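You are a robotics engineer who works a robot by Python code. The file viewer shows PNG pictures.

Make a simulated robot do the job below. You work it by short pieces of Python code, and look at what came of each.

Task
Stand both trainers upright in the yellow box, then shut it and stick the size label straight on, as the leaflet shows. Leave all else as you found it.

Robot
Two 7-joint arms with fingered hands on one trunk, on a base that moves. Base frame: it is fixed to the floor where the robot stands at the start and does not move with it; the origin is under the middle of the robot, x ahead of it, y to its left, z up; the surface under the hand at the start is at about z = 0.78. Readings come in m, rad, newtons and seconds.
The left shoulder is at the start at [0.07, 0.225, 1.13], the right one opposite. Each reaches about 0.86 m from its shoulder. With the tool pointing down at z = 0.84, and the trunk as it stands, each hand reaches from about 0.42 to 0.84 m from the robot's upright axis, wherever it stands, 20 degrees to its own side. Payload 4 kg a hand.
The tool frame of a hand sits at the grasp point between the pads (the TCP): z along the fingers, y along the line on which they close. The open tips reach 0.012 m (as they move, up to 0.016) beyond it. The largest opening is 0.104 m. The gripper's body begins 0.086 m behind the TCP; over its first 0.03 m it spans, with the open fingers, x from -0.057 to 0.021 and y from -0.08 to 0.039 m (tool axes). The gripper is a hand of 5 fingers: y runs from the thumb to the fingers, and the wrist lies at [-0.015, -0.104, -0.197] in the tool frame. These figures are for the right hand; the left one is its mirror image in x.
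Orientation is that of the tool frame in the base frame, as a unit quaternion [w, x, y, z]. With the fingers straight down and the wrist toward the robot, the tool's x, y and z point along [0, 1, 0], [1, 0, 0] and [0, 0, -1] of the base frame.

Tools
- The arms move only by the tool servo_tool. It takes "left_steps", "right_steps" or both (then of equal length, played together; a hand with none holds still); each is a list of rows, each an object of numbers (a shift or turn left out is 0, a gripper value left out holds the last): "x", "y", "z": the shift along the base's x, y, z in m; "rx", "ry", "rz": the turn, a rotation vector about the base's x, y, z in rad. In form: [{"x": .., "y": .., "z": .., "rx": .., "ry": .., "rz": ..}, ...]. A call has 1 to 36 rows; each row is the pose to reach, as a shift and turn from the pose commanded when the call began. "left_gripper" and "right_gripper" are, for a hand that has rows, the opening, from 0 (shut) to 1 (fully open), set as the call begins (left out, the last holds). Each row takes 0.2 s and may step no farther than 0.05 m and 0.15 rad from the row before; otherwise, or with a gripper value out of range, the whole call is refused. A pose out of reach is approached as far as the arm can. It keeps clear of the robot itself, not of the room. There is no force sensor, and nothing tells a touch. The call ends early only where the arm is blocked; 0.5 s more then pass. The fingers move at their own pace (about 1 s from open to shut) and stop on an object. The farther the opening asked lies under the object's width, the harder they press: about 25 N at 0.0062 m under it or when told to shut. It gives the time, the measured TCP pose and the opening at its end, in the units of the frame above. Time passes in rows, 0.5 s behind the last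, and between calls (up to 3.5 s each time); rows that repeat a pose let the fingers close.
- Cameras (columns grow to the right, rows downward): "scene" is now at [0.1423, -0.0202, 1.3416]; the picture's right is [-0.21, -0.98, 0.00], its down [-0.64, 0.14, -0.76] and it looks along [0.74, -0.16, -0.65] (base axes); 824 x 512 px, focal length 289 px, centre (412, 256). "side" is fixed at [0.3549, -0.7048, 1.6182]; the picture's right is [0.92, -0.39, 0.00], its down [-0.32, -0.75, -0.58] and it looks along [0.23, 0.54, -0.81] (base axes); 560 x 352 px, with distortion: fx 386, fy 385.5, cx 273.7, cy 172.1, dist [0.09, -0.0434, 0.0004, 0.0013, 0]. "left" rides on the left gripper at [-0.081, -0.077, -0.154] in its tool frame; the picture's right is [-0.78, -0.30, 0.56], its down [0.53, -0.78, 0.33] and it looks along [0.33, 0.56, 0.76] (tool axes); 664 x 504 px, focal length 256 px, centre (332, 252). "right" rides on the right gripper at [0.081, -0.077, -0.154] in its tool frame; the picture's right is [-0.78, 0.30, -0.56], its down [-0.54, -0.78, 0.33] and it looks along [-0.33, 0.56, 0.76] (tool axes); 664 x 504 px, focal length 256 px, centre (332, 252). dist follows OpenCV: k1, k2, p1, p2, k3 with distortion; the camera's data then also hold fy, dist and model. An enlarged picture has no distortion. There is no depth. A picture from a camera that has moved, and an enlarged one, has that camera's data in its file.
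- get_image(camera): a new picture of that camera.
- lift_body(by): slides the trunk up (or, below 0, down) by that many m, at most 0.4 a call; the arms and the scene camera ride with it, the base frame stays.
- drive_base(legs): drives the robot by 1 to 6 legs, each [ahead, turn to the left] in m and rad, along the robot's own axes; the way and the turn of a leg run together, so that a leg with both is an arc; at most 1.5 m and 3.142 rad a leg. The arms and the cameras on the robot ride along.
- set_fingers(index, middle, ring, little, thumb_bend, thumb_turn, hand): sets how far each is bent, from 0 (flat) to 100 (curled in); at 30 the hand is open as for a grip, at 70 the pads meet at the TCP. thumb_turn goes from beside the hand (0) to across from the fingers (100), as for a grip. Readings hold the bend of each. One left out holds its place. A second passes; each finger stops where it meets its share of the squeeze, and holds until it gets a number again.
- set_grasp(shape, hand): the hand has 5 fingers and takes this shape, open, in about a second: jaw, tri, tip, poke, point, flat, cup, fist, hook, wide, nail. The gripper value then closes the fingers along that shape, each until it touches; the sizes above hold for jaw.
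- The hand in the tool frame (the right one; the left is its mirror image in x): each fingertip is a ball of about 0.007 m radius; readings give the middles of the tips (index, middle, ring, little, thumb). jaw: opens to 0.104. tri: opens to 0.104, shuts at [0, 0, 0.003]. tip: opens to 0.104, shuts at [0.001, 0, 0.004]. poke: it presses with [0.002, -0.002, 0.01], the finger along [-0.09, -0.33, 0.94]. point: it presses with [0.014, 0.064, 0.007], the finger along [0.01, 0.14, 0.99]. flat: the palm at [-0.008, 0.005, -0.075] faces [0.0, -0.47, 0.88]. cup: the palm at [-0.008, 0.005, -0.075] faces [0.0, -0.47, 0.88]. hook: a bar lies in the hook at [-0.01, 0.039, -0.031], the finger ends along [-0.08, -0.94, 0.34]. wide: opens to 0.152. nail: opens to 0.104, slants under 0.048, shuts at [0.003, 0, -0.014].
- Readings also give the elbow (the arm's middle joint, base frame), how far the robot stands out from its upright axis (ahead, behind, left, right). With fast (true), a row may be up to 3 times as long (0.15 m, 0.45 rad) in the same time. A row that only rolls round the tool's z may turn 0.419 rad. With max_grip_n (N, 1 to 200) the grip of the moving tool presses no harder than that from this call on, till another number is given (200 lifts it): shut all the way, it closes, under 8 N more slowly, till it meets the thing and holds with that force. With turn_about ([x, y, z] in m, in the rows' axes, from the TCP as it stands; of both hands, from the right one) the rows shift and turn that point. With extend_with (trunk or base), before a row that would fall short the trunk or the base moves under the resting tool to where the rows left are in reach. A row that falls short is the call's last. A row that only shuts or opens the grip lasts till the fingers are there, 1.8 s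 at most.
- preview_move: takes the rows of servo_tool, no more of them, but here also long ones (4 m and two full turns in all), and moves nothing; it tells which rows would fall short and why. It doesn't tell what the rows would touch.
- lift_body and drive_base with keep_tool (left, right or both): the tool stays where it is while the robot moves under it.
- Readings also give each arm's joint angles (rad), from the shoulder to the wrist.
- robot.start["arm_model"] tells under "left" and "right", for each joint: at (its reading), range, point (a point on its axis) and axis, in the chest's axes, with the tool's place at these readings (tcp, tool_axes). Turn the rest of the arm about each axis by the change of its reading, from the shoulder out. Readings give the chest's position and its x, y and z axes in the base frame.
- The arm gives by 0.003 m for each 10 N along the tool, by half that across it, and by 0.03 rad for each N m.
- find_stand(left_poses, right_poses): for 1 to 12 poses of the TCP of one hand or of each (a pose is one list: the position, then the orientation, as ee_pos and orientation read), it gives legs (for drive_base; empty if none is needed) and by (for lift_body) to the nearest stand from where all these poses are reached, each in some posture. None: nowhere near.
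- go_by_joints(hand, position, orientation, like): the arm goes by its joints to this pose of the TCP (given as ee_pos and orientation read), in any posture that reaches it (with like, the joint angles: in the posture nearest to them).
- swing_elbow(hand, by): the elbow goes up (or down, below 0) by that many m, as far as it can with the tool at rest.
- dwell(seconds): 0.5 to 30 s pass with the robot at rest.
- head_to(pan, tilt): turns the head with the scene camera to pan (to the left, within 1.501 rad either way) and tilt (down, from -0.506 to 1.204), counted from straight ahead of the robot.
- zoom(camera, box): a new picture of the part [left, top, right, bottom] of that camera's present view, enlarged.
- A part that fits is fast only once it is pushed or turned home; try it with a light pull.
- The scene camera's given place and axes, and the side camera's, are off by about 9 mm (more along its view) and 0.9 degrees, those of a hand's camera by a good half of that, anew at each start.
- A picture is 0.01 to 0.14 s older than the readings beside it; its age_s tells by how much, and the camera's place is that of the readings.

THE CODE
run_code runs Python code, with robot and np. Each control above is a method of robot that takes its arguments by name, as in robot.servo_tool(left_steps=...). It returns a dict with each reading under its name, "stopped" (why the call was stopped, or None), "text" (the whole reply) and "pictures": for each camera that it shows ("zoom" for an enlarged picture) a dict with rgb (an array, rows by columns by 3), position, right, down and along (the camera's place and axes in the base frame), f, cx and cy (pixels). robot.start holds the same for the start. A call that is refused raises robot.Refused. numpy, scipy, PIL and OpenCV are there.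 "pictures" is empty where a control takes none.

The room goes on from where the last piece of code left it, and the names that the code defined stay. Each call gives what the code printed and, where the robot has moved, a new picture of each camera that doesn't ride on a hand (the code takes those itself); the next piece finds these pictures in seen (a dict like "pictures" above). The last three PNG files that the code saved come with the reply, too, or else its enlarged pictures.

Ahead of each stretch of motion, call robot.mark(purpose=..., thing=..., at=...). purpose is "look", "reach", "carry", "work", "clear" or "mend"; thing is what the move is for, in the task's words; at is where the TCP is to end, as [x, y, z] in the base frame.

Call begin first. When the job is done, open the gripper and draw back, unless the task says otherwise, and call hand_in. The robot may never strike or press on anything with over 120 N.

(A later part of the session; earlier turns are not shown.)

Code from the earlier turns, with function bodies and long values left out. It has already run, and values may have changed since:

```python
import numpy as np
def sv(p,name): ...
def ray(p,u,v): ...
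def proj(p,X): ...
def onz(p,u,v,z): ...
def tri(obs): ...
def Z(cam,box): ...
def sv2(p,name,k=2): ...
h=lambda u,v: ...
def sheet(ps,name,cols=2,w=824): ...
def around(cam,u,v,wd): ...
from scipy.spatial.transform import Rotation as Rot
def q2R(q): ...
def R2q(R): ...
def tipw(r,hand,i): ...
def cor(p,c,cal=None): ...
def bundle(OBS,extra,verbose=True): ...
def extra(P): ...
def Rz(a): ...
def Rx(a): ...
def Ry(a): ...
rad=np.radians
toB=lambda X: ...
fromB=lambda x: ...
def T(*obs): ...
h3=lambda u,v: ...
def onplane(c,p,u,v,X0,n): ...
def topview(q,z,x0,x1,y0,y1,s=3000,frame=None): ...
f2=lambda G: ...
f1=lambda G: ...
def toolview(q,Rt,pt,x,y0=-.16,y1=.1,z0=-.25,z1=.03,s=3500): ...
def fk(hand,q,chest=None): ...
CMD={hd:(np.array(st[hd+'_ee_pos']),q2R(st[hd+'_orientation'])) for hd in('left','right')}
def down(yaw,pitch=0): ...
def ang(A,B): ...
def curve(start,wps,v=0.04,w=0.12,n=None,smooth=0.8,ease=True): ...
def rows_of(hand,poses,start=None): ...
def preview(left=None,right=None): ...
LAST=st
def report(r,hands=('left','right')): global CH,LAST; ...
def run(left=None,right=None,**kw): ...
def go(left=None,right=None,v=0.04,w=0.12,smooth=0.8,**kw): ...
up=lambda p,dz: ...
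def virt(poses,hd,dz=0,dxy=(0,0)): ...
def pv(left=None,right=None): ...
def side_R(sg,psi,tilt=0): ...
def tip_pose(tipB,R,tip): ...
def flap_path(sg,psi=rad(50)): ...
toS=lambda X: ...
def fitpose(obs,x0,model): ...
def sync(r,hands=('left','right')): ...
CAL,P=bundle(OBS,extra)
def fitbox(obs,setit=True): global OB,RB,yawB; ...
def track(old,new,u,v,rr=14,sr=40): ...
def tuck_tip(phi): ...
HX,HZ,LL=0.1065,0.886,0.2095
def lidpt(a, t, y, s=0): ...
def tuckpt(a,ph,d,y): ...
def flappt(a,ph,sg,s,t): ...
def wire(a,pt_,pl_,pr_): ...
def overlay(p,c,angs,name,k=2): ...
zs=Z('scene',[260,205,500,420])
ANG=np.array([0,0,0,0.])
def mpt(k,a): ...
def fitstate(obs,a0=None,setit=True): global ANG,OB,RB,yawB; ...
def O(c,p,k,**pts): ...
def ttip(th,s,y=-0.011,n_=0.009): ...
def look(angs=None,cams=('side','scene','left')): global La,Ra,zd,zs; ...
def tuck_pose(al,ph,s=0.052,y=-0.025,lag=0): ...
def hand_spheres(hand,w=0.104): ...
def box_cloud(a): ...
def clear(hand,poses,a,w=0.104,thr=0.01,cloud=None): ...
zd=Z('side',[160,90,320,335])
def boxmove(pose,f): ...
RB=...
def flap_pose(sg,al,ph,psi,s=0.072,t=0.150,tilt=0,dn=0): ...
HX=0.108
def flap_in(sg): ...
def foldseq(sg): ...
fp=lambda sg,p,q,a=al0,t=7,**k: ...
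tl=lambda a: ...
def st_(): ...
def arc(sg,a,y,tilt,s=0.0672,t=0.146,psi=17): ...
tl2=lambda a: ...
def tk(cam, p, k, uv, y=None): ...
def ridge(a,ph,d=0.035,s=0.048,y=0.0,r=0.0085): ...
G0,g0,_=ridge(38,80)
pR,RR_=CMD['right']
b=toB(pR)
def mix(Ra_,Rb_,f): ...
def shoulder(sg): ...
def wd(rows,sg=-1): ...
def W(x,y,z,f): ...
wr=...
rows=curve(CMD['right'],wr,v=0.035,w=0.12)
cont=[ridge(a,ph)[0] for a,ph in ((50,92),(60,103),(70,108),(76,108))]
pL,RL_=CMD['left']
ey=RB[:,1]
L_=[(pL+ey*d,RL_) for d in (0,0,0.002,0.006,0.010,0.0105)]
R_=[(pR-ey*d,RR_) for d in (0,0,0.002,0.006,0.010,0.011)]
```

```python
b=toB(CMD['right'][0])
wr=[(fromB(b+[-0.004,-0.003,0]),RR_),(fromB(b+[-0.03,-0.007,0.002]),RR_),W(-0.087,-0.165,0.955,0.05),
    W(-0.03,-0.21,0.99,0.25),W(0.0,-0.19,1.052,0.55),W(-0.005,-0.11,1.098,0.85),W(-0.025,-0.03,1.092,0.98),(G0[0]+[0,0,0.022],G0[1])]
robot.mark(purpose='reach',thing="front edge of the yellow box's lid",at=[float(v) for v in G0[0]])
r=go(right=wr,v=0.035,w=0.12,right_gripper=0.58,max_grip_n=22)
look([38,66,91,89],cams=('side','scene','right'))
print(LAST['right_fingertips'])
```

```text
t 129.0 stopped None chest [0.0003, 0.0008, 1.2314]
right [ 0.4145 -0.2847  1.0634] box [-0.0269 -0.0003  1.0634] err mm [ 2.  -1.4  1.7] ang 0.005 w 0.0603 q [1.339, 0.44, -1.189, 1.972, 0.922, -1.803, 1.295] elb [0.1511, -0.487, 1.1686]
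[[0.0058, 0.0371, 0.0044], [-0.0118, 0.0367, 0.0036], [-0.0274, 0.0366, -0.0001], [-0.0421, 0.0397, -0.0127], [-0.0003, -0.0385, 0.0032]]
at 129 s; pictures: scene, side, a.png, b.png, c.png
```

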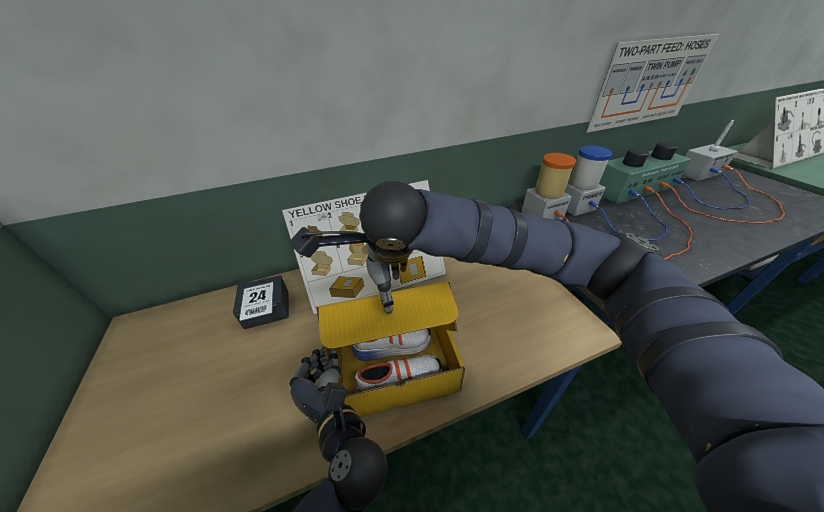

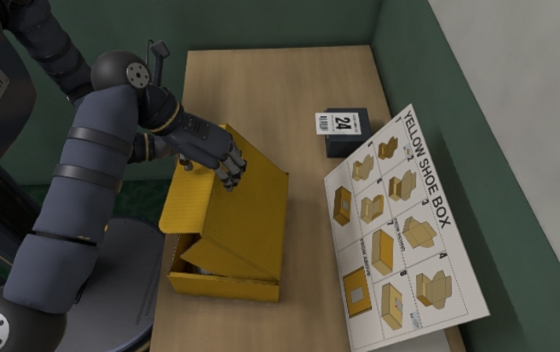

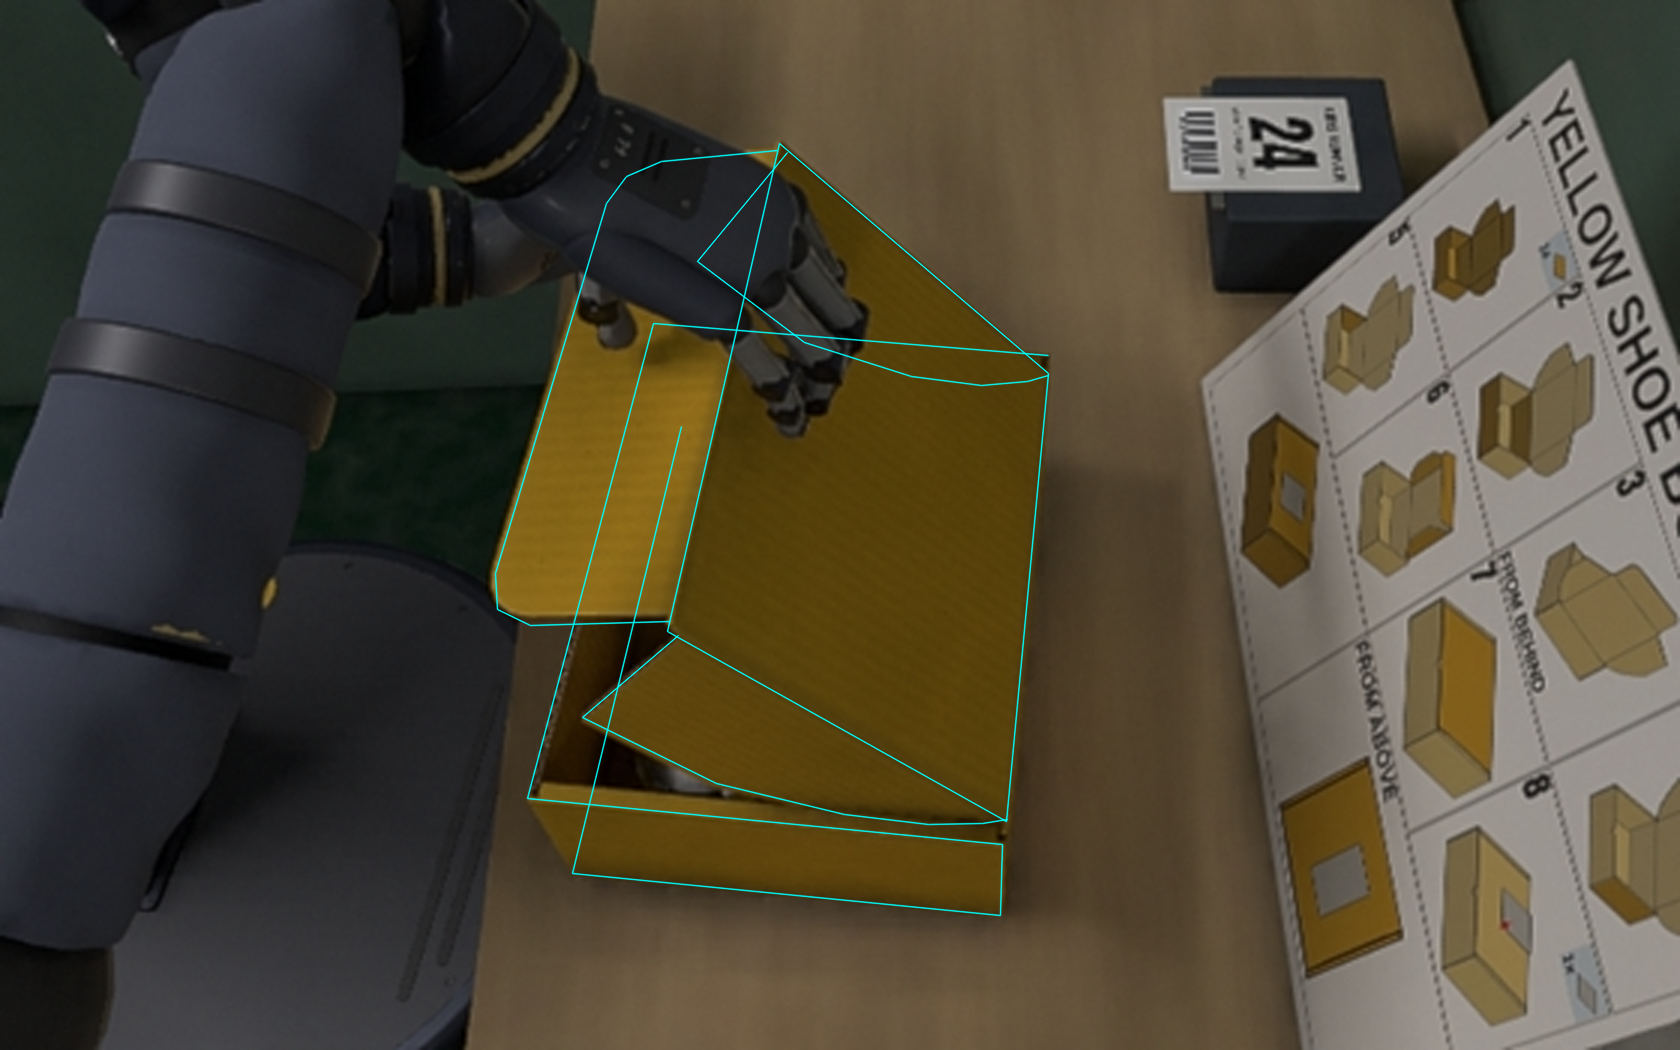

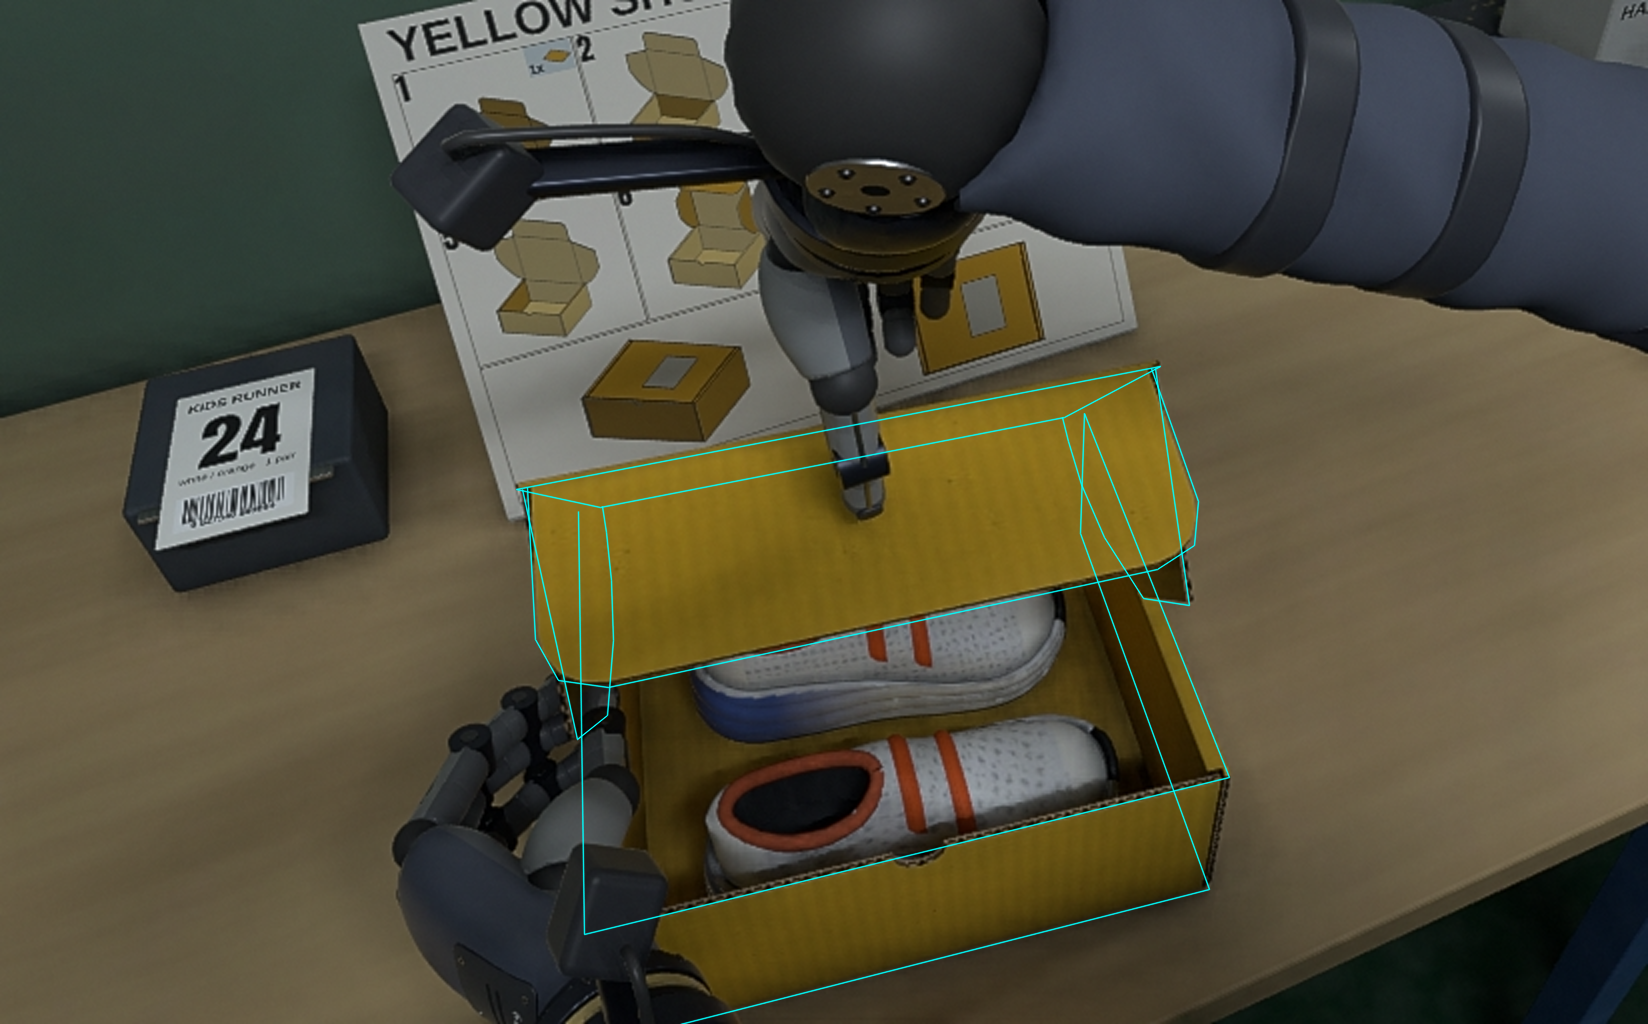

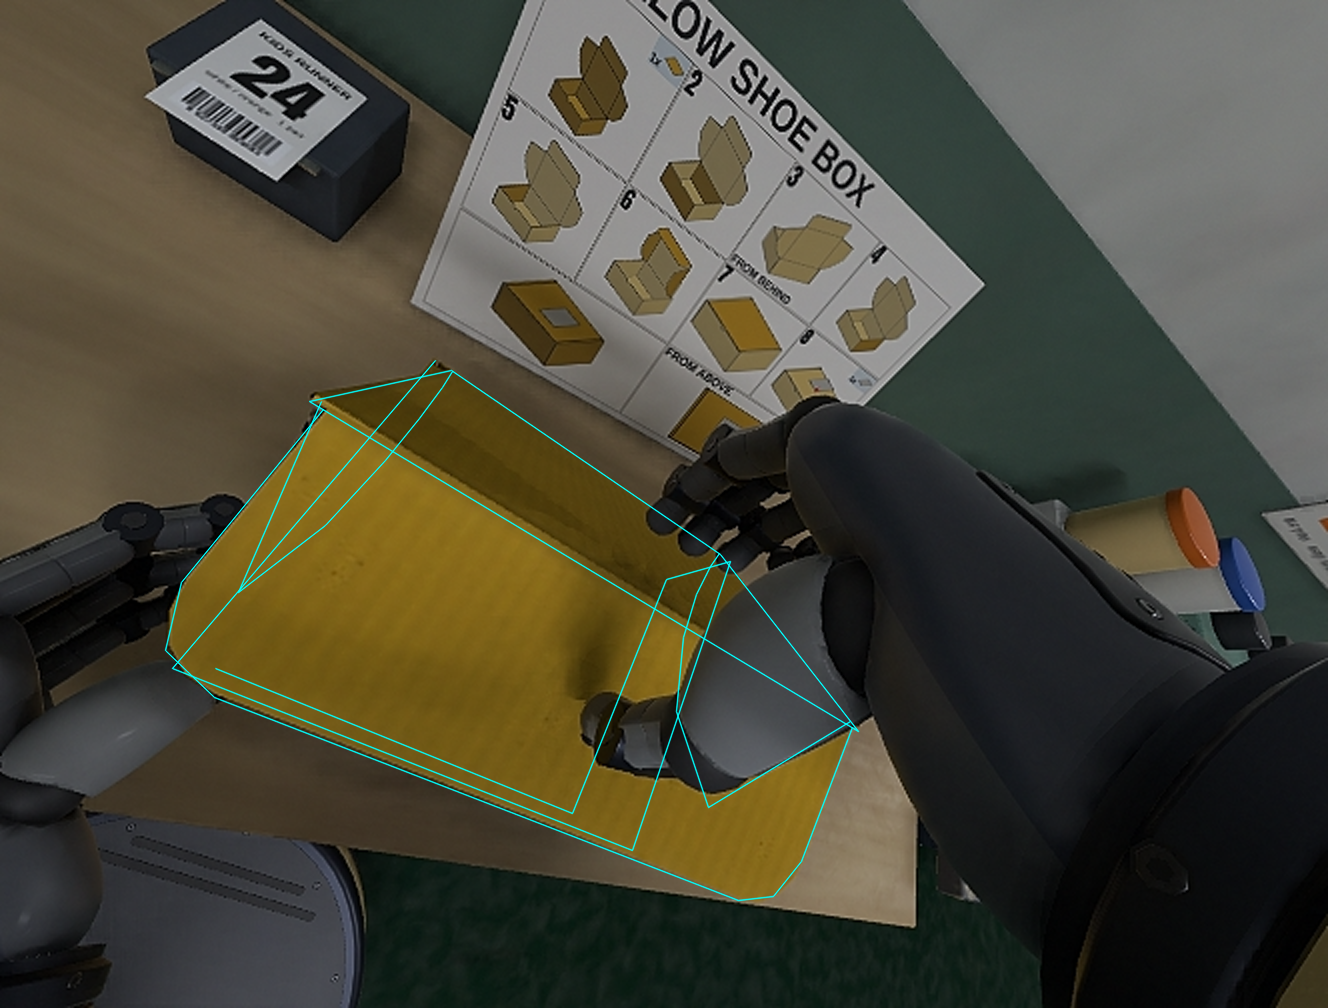

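```python
print({k:(P[k],toB(P[k])) for k in ('lTL','lTR','lBR','lBL')})
RL0=down(rad(-23.4),rad(62))
pL,RL_=CMD['left']; bl=toB(pL)
def WL(x,y,z,f): return (fromB([x,y,z]),mix(RL_,RL0,f))
wl=[(fromB(bl+[-0.004,0.002,0]),RL_),(fromB(bl+[-0.032,0.005,0.001]),RL_),WL(-0.09,0.16,0.95,0.04),WL(-0.075,0.23,0.95,0.3),WL(-0.02,0.285,0.93,0.7),WL(0.05,0.31,0.90,1.0)]
rowsL=curve(CMD['left'],wl,v=0.035,w=0.12)
print(len(rowsL),wd(rowsL,1))
print(pv(rowsL,None)['text'][:300])
clear('left',rowsL,np.radians([38,80,89,89]),w=0.03,thr=0.025)
robot.mark(purpose='reach',thing="front edge of the yellow box's lid",at=[float(v) for v in G0[0]])
r=go(right=[G0],v=0.008)
look([38,80,91,89],cams=('side','scene','right'))
```

```text
{'lTL': (array([ 0.8581, -0.1049,  0.8575]), array([0.2773, 0.3693, 0.8575])), 'lTR': (array([ 0.8284, -0.1745,  0.8577]), array([0.2844, 0.2939, 0.8577])), 'lBR': (array([ 0.7231, -0.1296,  0.8573]), array([0.1704, 0.2831, 0.8573])), 'lBL': (array([ 0.7531, -0.06  ,  0.8573]), array([0.1636, 0.3586, 0.8573]))}
16 [0.356, 0.335, 0.318, 0.313, 0.31, 0.31, 0.317, 0.326, 0.336, 0.347, 0.357, 0.373, 0.392, 0.411, 0.429, 0.434]
    every row is in reach
every row is in reach
left fingertips at the last pose, as now bent (base frame): [[0.633, -0.057, 0.906], [0.641, -0.042, 0.906], [0.642, -0.024, 0.903], [0.64, -0.007, 0.911], [0.629, -0.047, 0.893]]
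0 [-0.054  0.123  0.946] ['flapL-middle 9', 'wallL-little 18']
1 [-0.08   0.135  0.948] ['flapL-thumb 11']
2 [-0.088  0.164  0.95 ] ['flapL-thumb 21']
t 130.3 stopped None chest [0.0003, 0.0008, 1.2314]
right [ 0.4132 -0.2845  1.0405] box [-0.0281 -0.0008  1.0405] err mm [ 0.7 -1.2  0.8] ang 0.003 w 0.0603 q [1.295, 0.452, -1.213, 1.986, 0.876, -1.772, 1.304] elb [0.145, -0.4864, 1.1551]
at 130 s; pictures: scene, side, a.png, b.png, c.png
```

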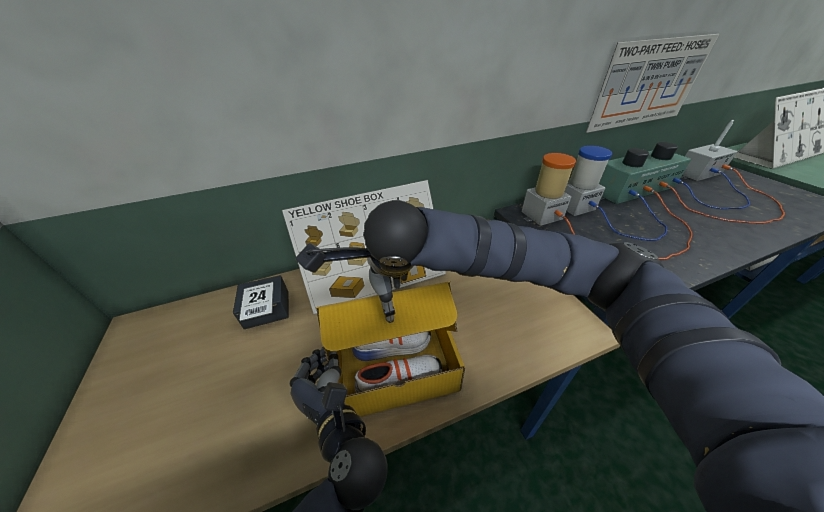

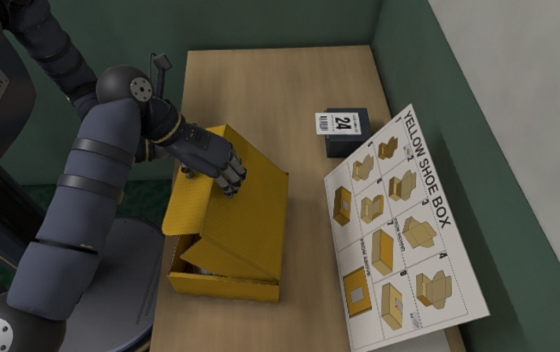

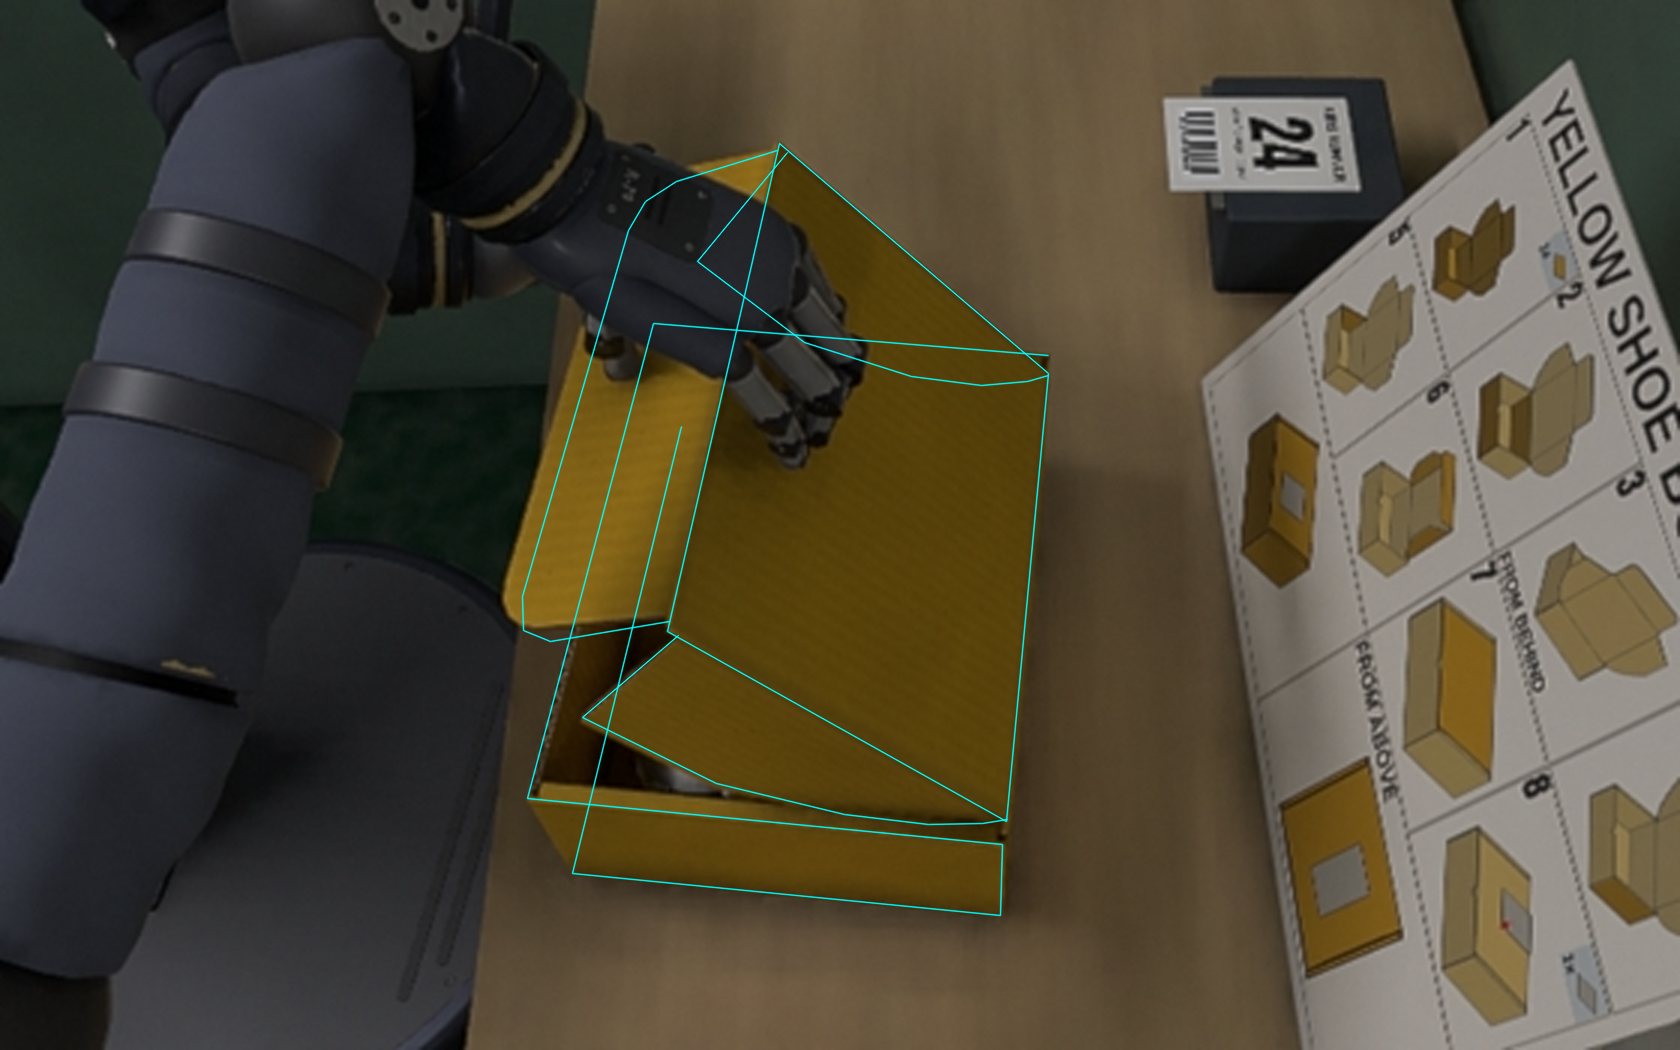

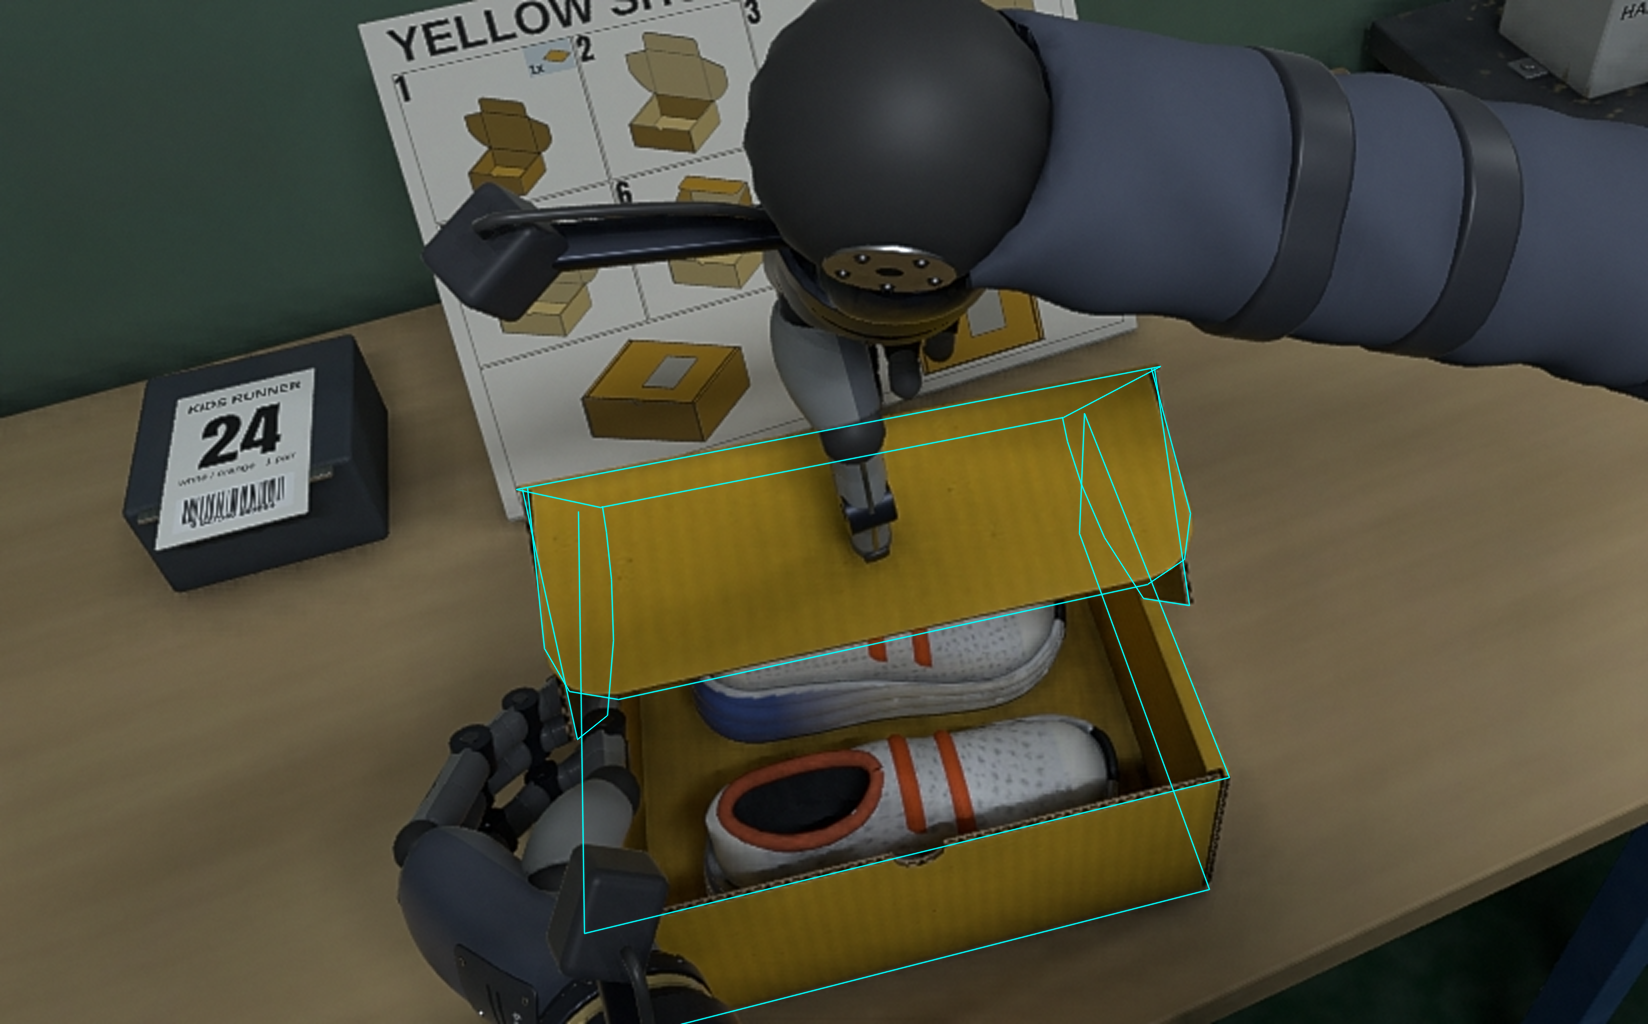

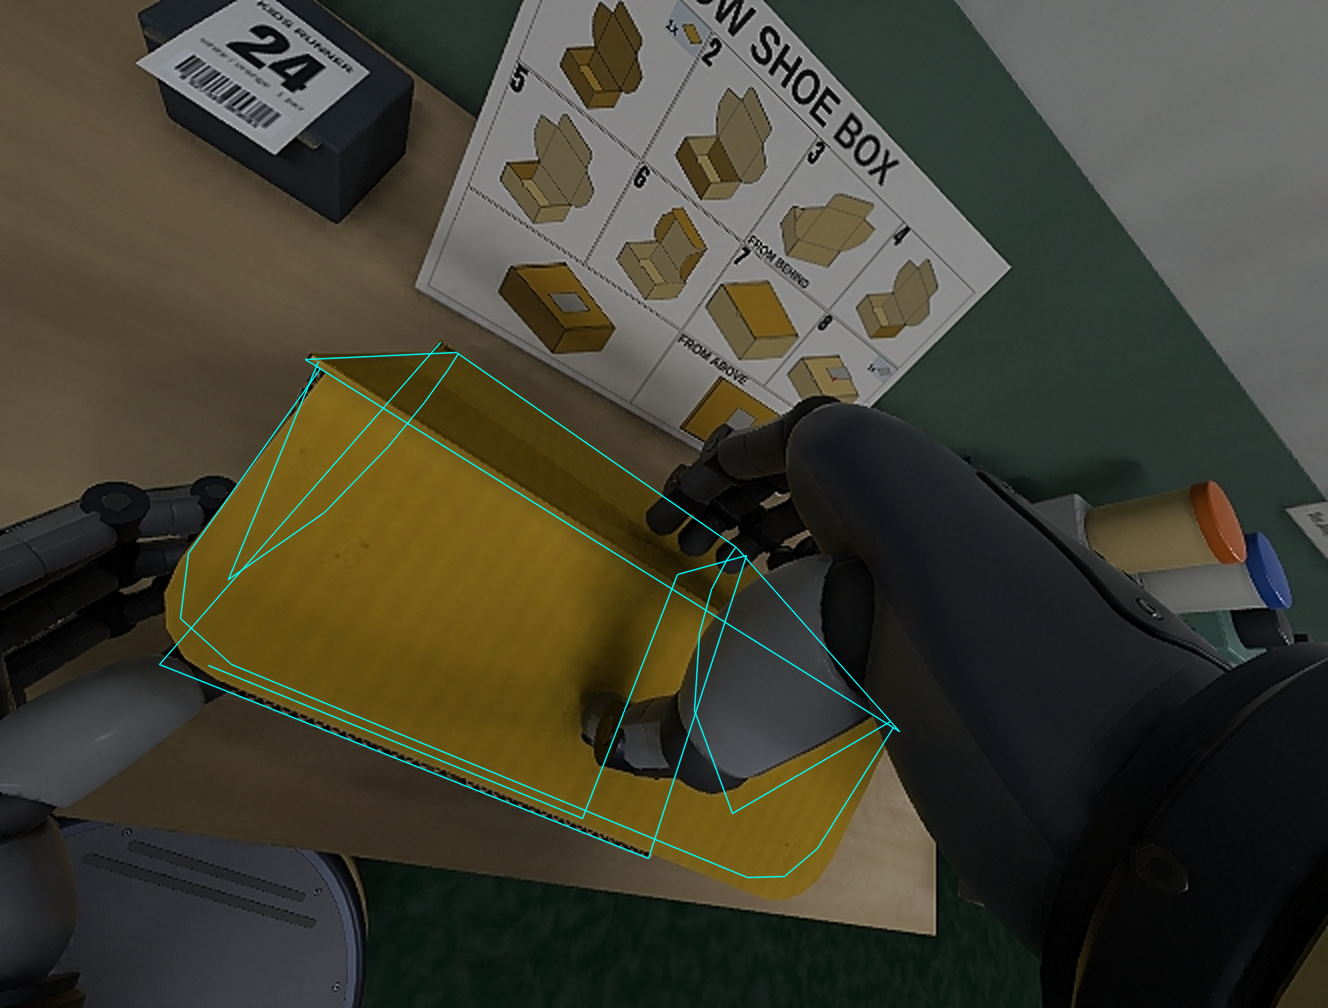

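```python
robot.mark(purpose='reach',thing='size label',at=[float(v) for v in wl[-1][0]])
r=go(left=wl,v=0.035,w=0.12,left_gripper=0.3)
look([38,72,89,89],cams=('side','scene','right'))
Llab=robot.get_image('left')['pictures']['left']
```

```text
t 133.9 stopped None chest [0.0002, 0.0008, 1.2316]
left [ 0.6292 -0.0473  0.8989] box [0.0487 0.3107 0.8989] err mm [-0.8  1.3 -1.1] ang 0.004 w 0.0313 q [0.239, 0.838, -0.946, 1.782, -1.265, -1.012, 2.042] elb [0.3438, 0.333, 1.0058]
Traceback (most recent call last):
  File "code73", line 4, in <module>
    Llab=robot.get_image('left')['pictures']['left']
         ~~~~~~~~~~~~~~~^^^^^^^^
TypeError: Robot.__getattr__.<locals>.call() takes 0 positional arguments but 1 was given
at 134 s; pictures: scene, side, a.png, b.png, c.png
```

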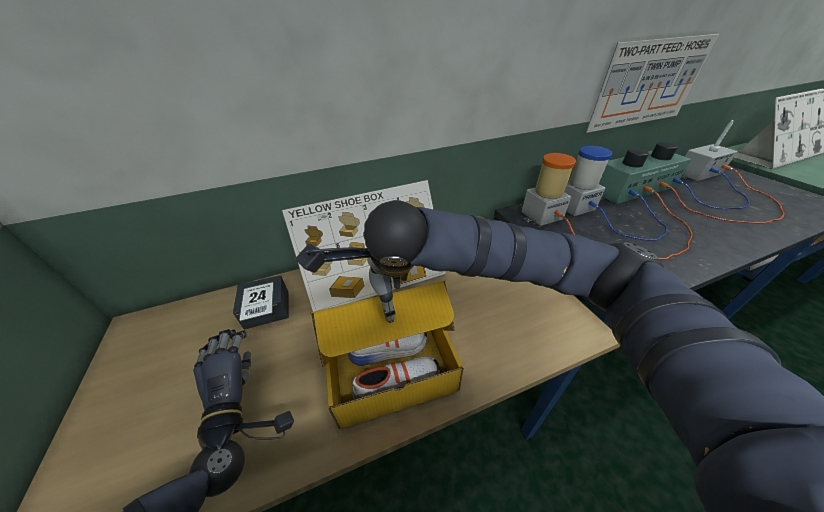

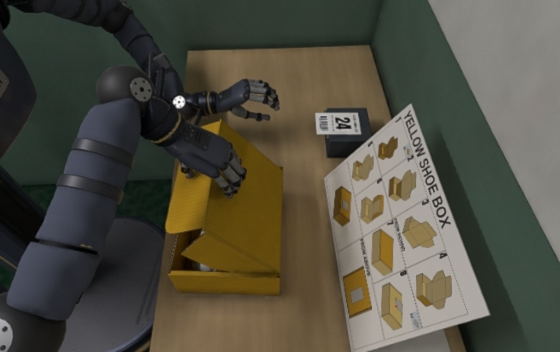

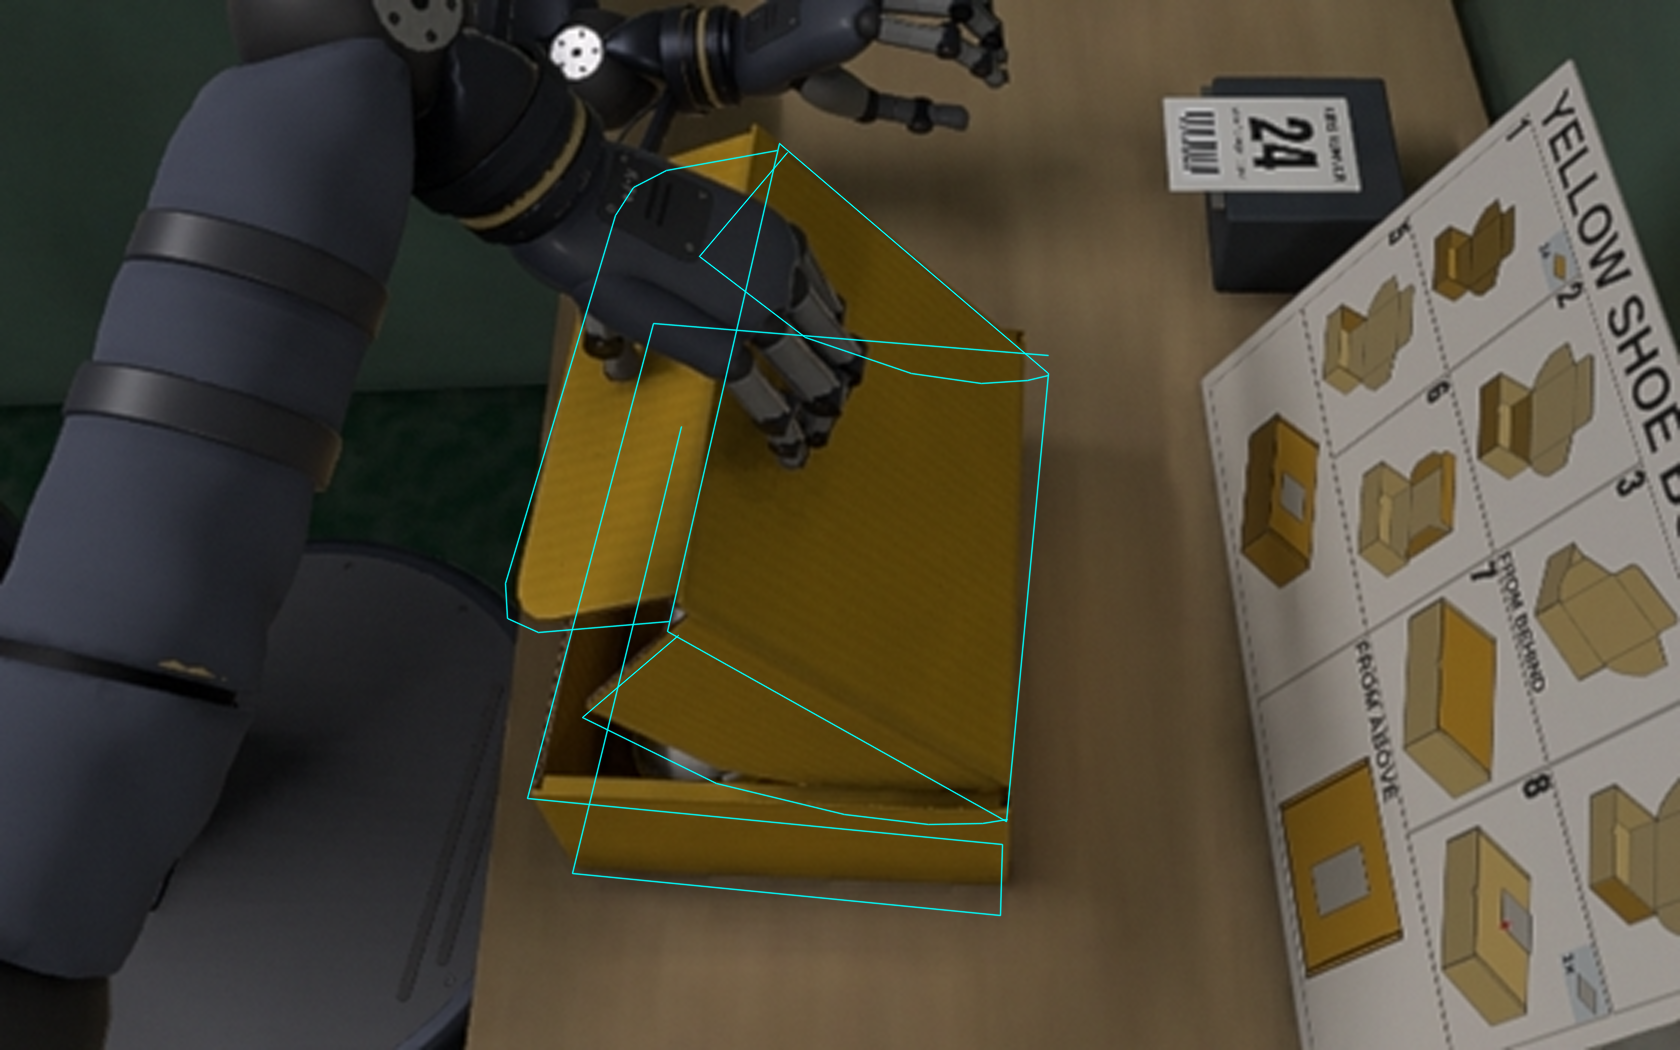

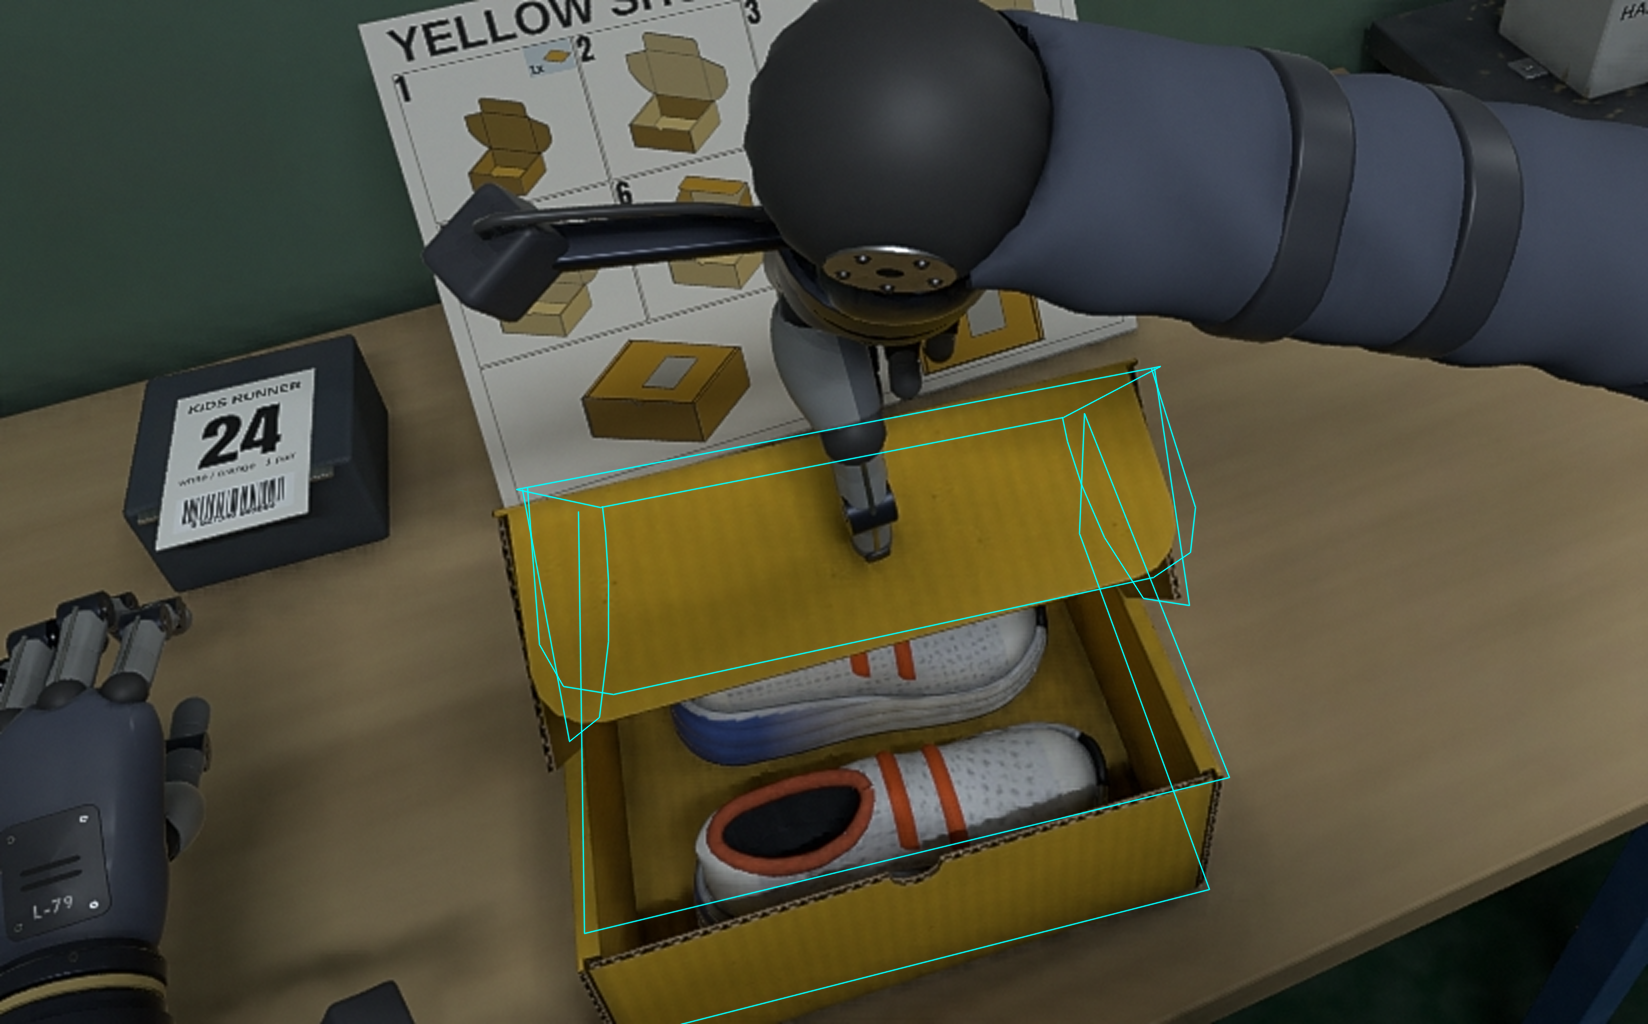

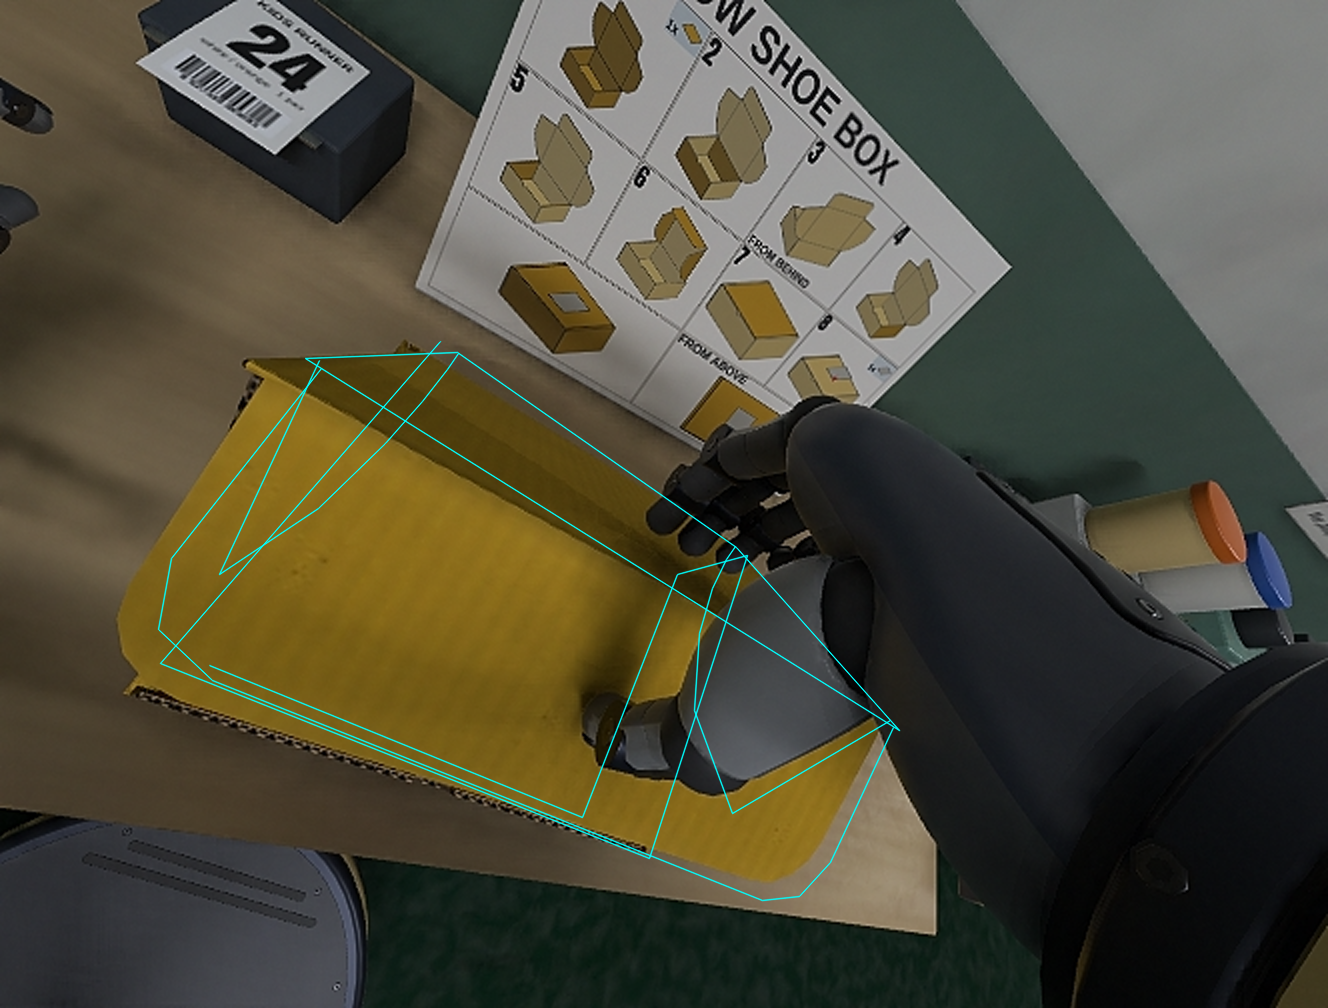

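```python
obs=O('side',zd,3,FRo=(531,791),FRB=(575,870),lidL=(753,126),fRt=(588,704))+O('scene',zs,2,FLo=(584,963),FRo=(1220,771),FRB=(1203,885),lidL=(494,513),lidR=(1137,361),fLt=(548,771),fRt=(1180,598))
fitstate(obs,[37,76,89,89])
look([np.degrees(ANG[0]),76,89,89],cams=('side','scene','left'))
def tipsB(hn='right'):
    a=ANG[0]
    for i in range(5):
        p=toB(tipw(LAST,hn,i)); d=np.array([p[0]-HX,p[2]-HZ]); t=d@np.array([-np.sin(a),np.cos(a)]); s=d@np.array([-np.cos(a),-np.sin(a)])
        print(hn,i,p,'d from crease',round(LL-t,4),'inward',round(s,4))
tipsB()
```

```text
res [-0.5 -0.8 -1.7  0.5 -1.8 -0.5  0.2 -0.7  1.6 -3.3 -1.1 -1.3  0.1  0.1  0.1 -0.  -1.   0.2 -0.  -0.3  0.6 -0.3]
shift [-0.0066  0.0084  0.    ] OB [ 0.4365 -0.2867] yaw -25.11 lid,tuck,L,R [37.1 76.  87.3 88.6]
right 0 [ 0.0145 -0.0042  1.0325] d from crease 0.0363 inward -0.0139
right 1 [ 0.0131 -0.0218  1.0333] d from crease 0.0348 inward -0.0133
right 2 [ 0.0125 -0.0374  1.0369] d from crease 0.0315 inward -0.015
right 3 [ 0.016  -0.0523  1.0491] d from crease 0.0239 inward -0.0251
right 4 [-0.0609 -0.0059  1.0411] d from crease -0.0161 inward 0.041
at 134 s; pictures: a.png, b.png, c.png
```

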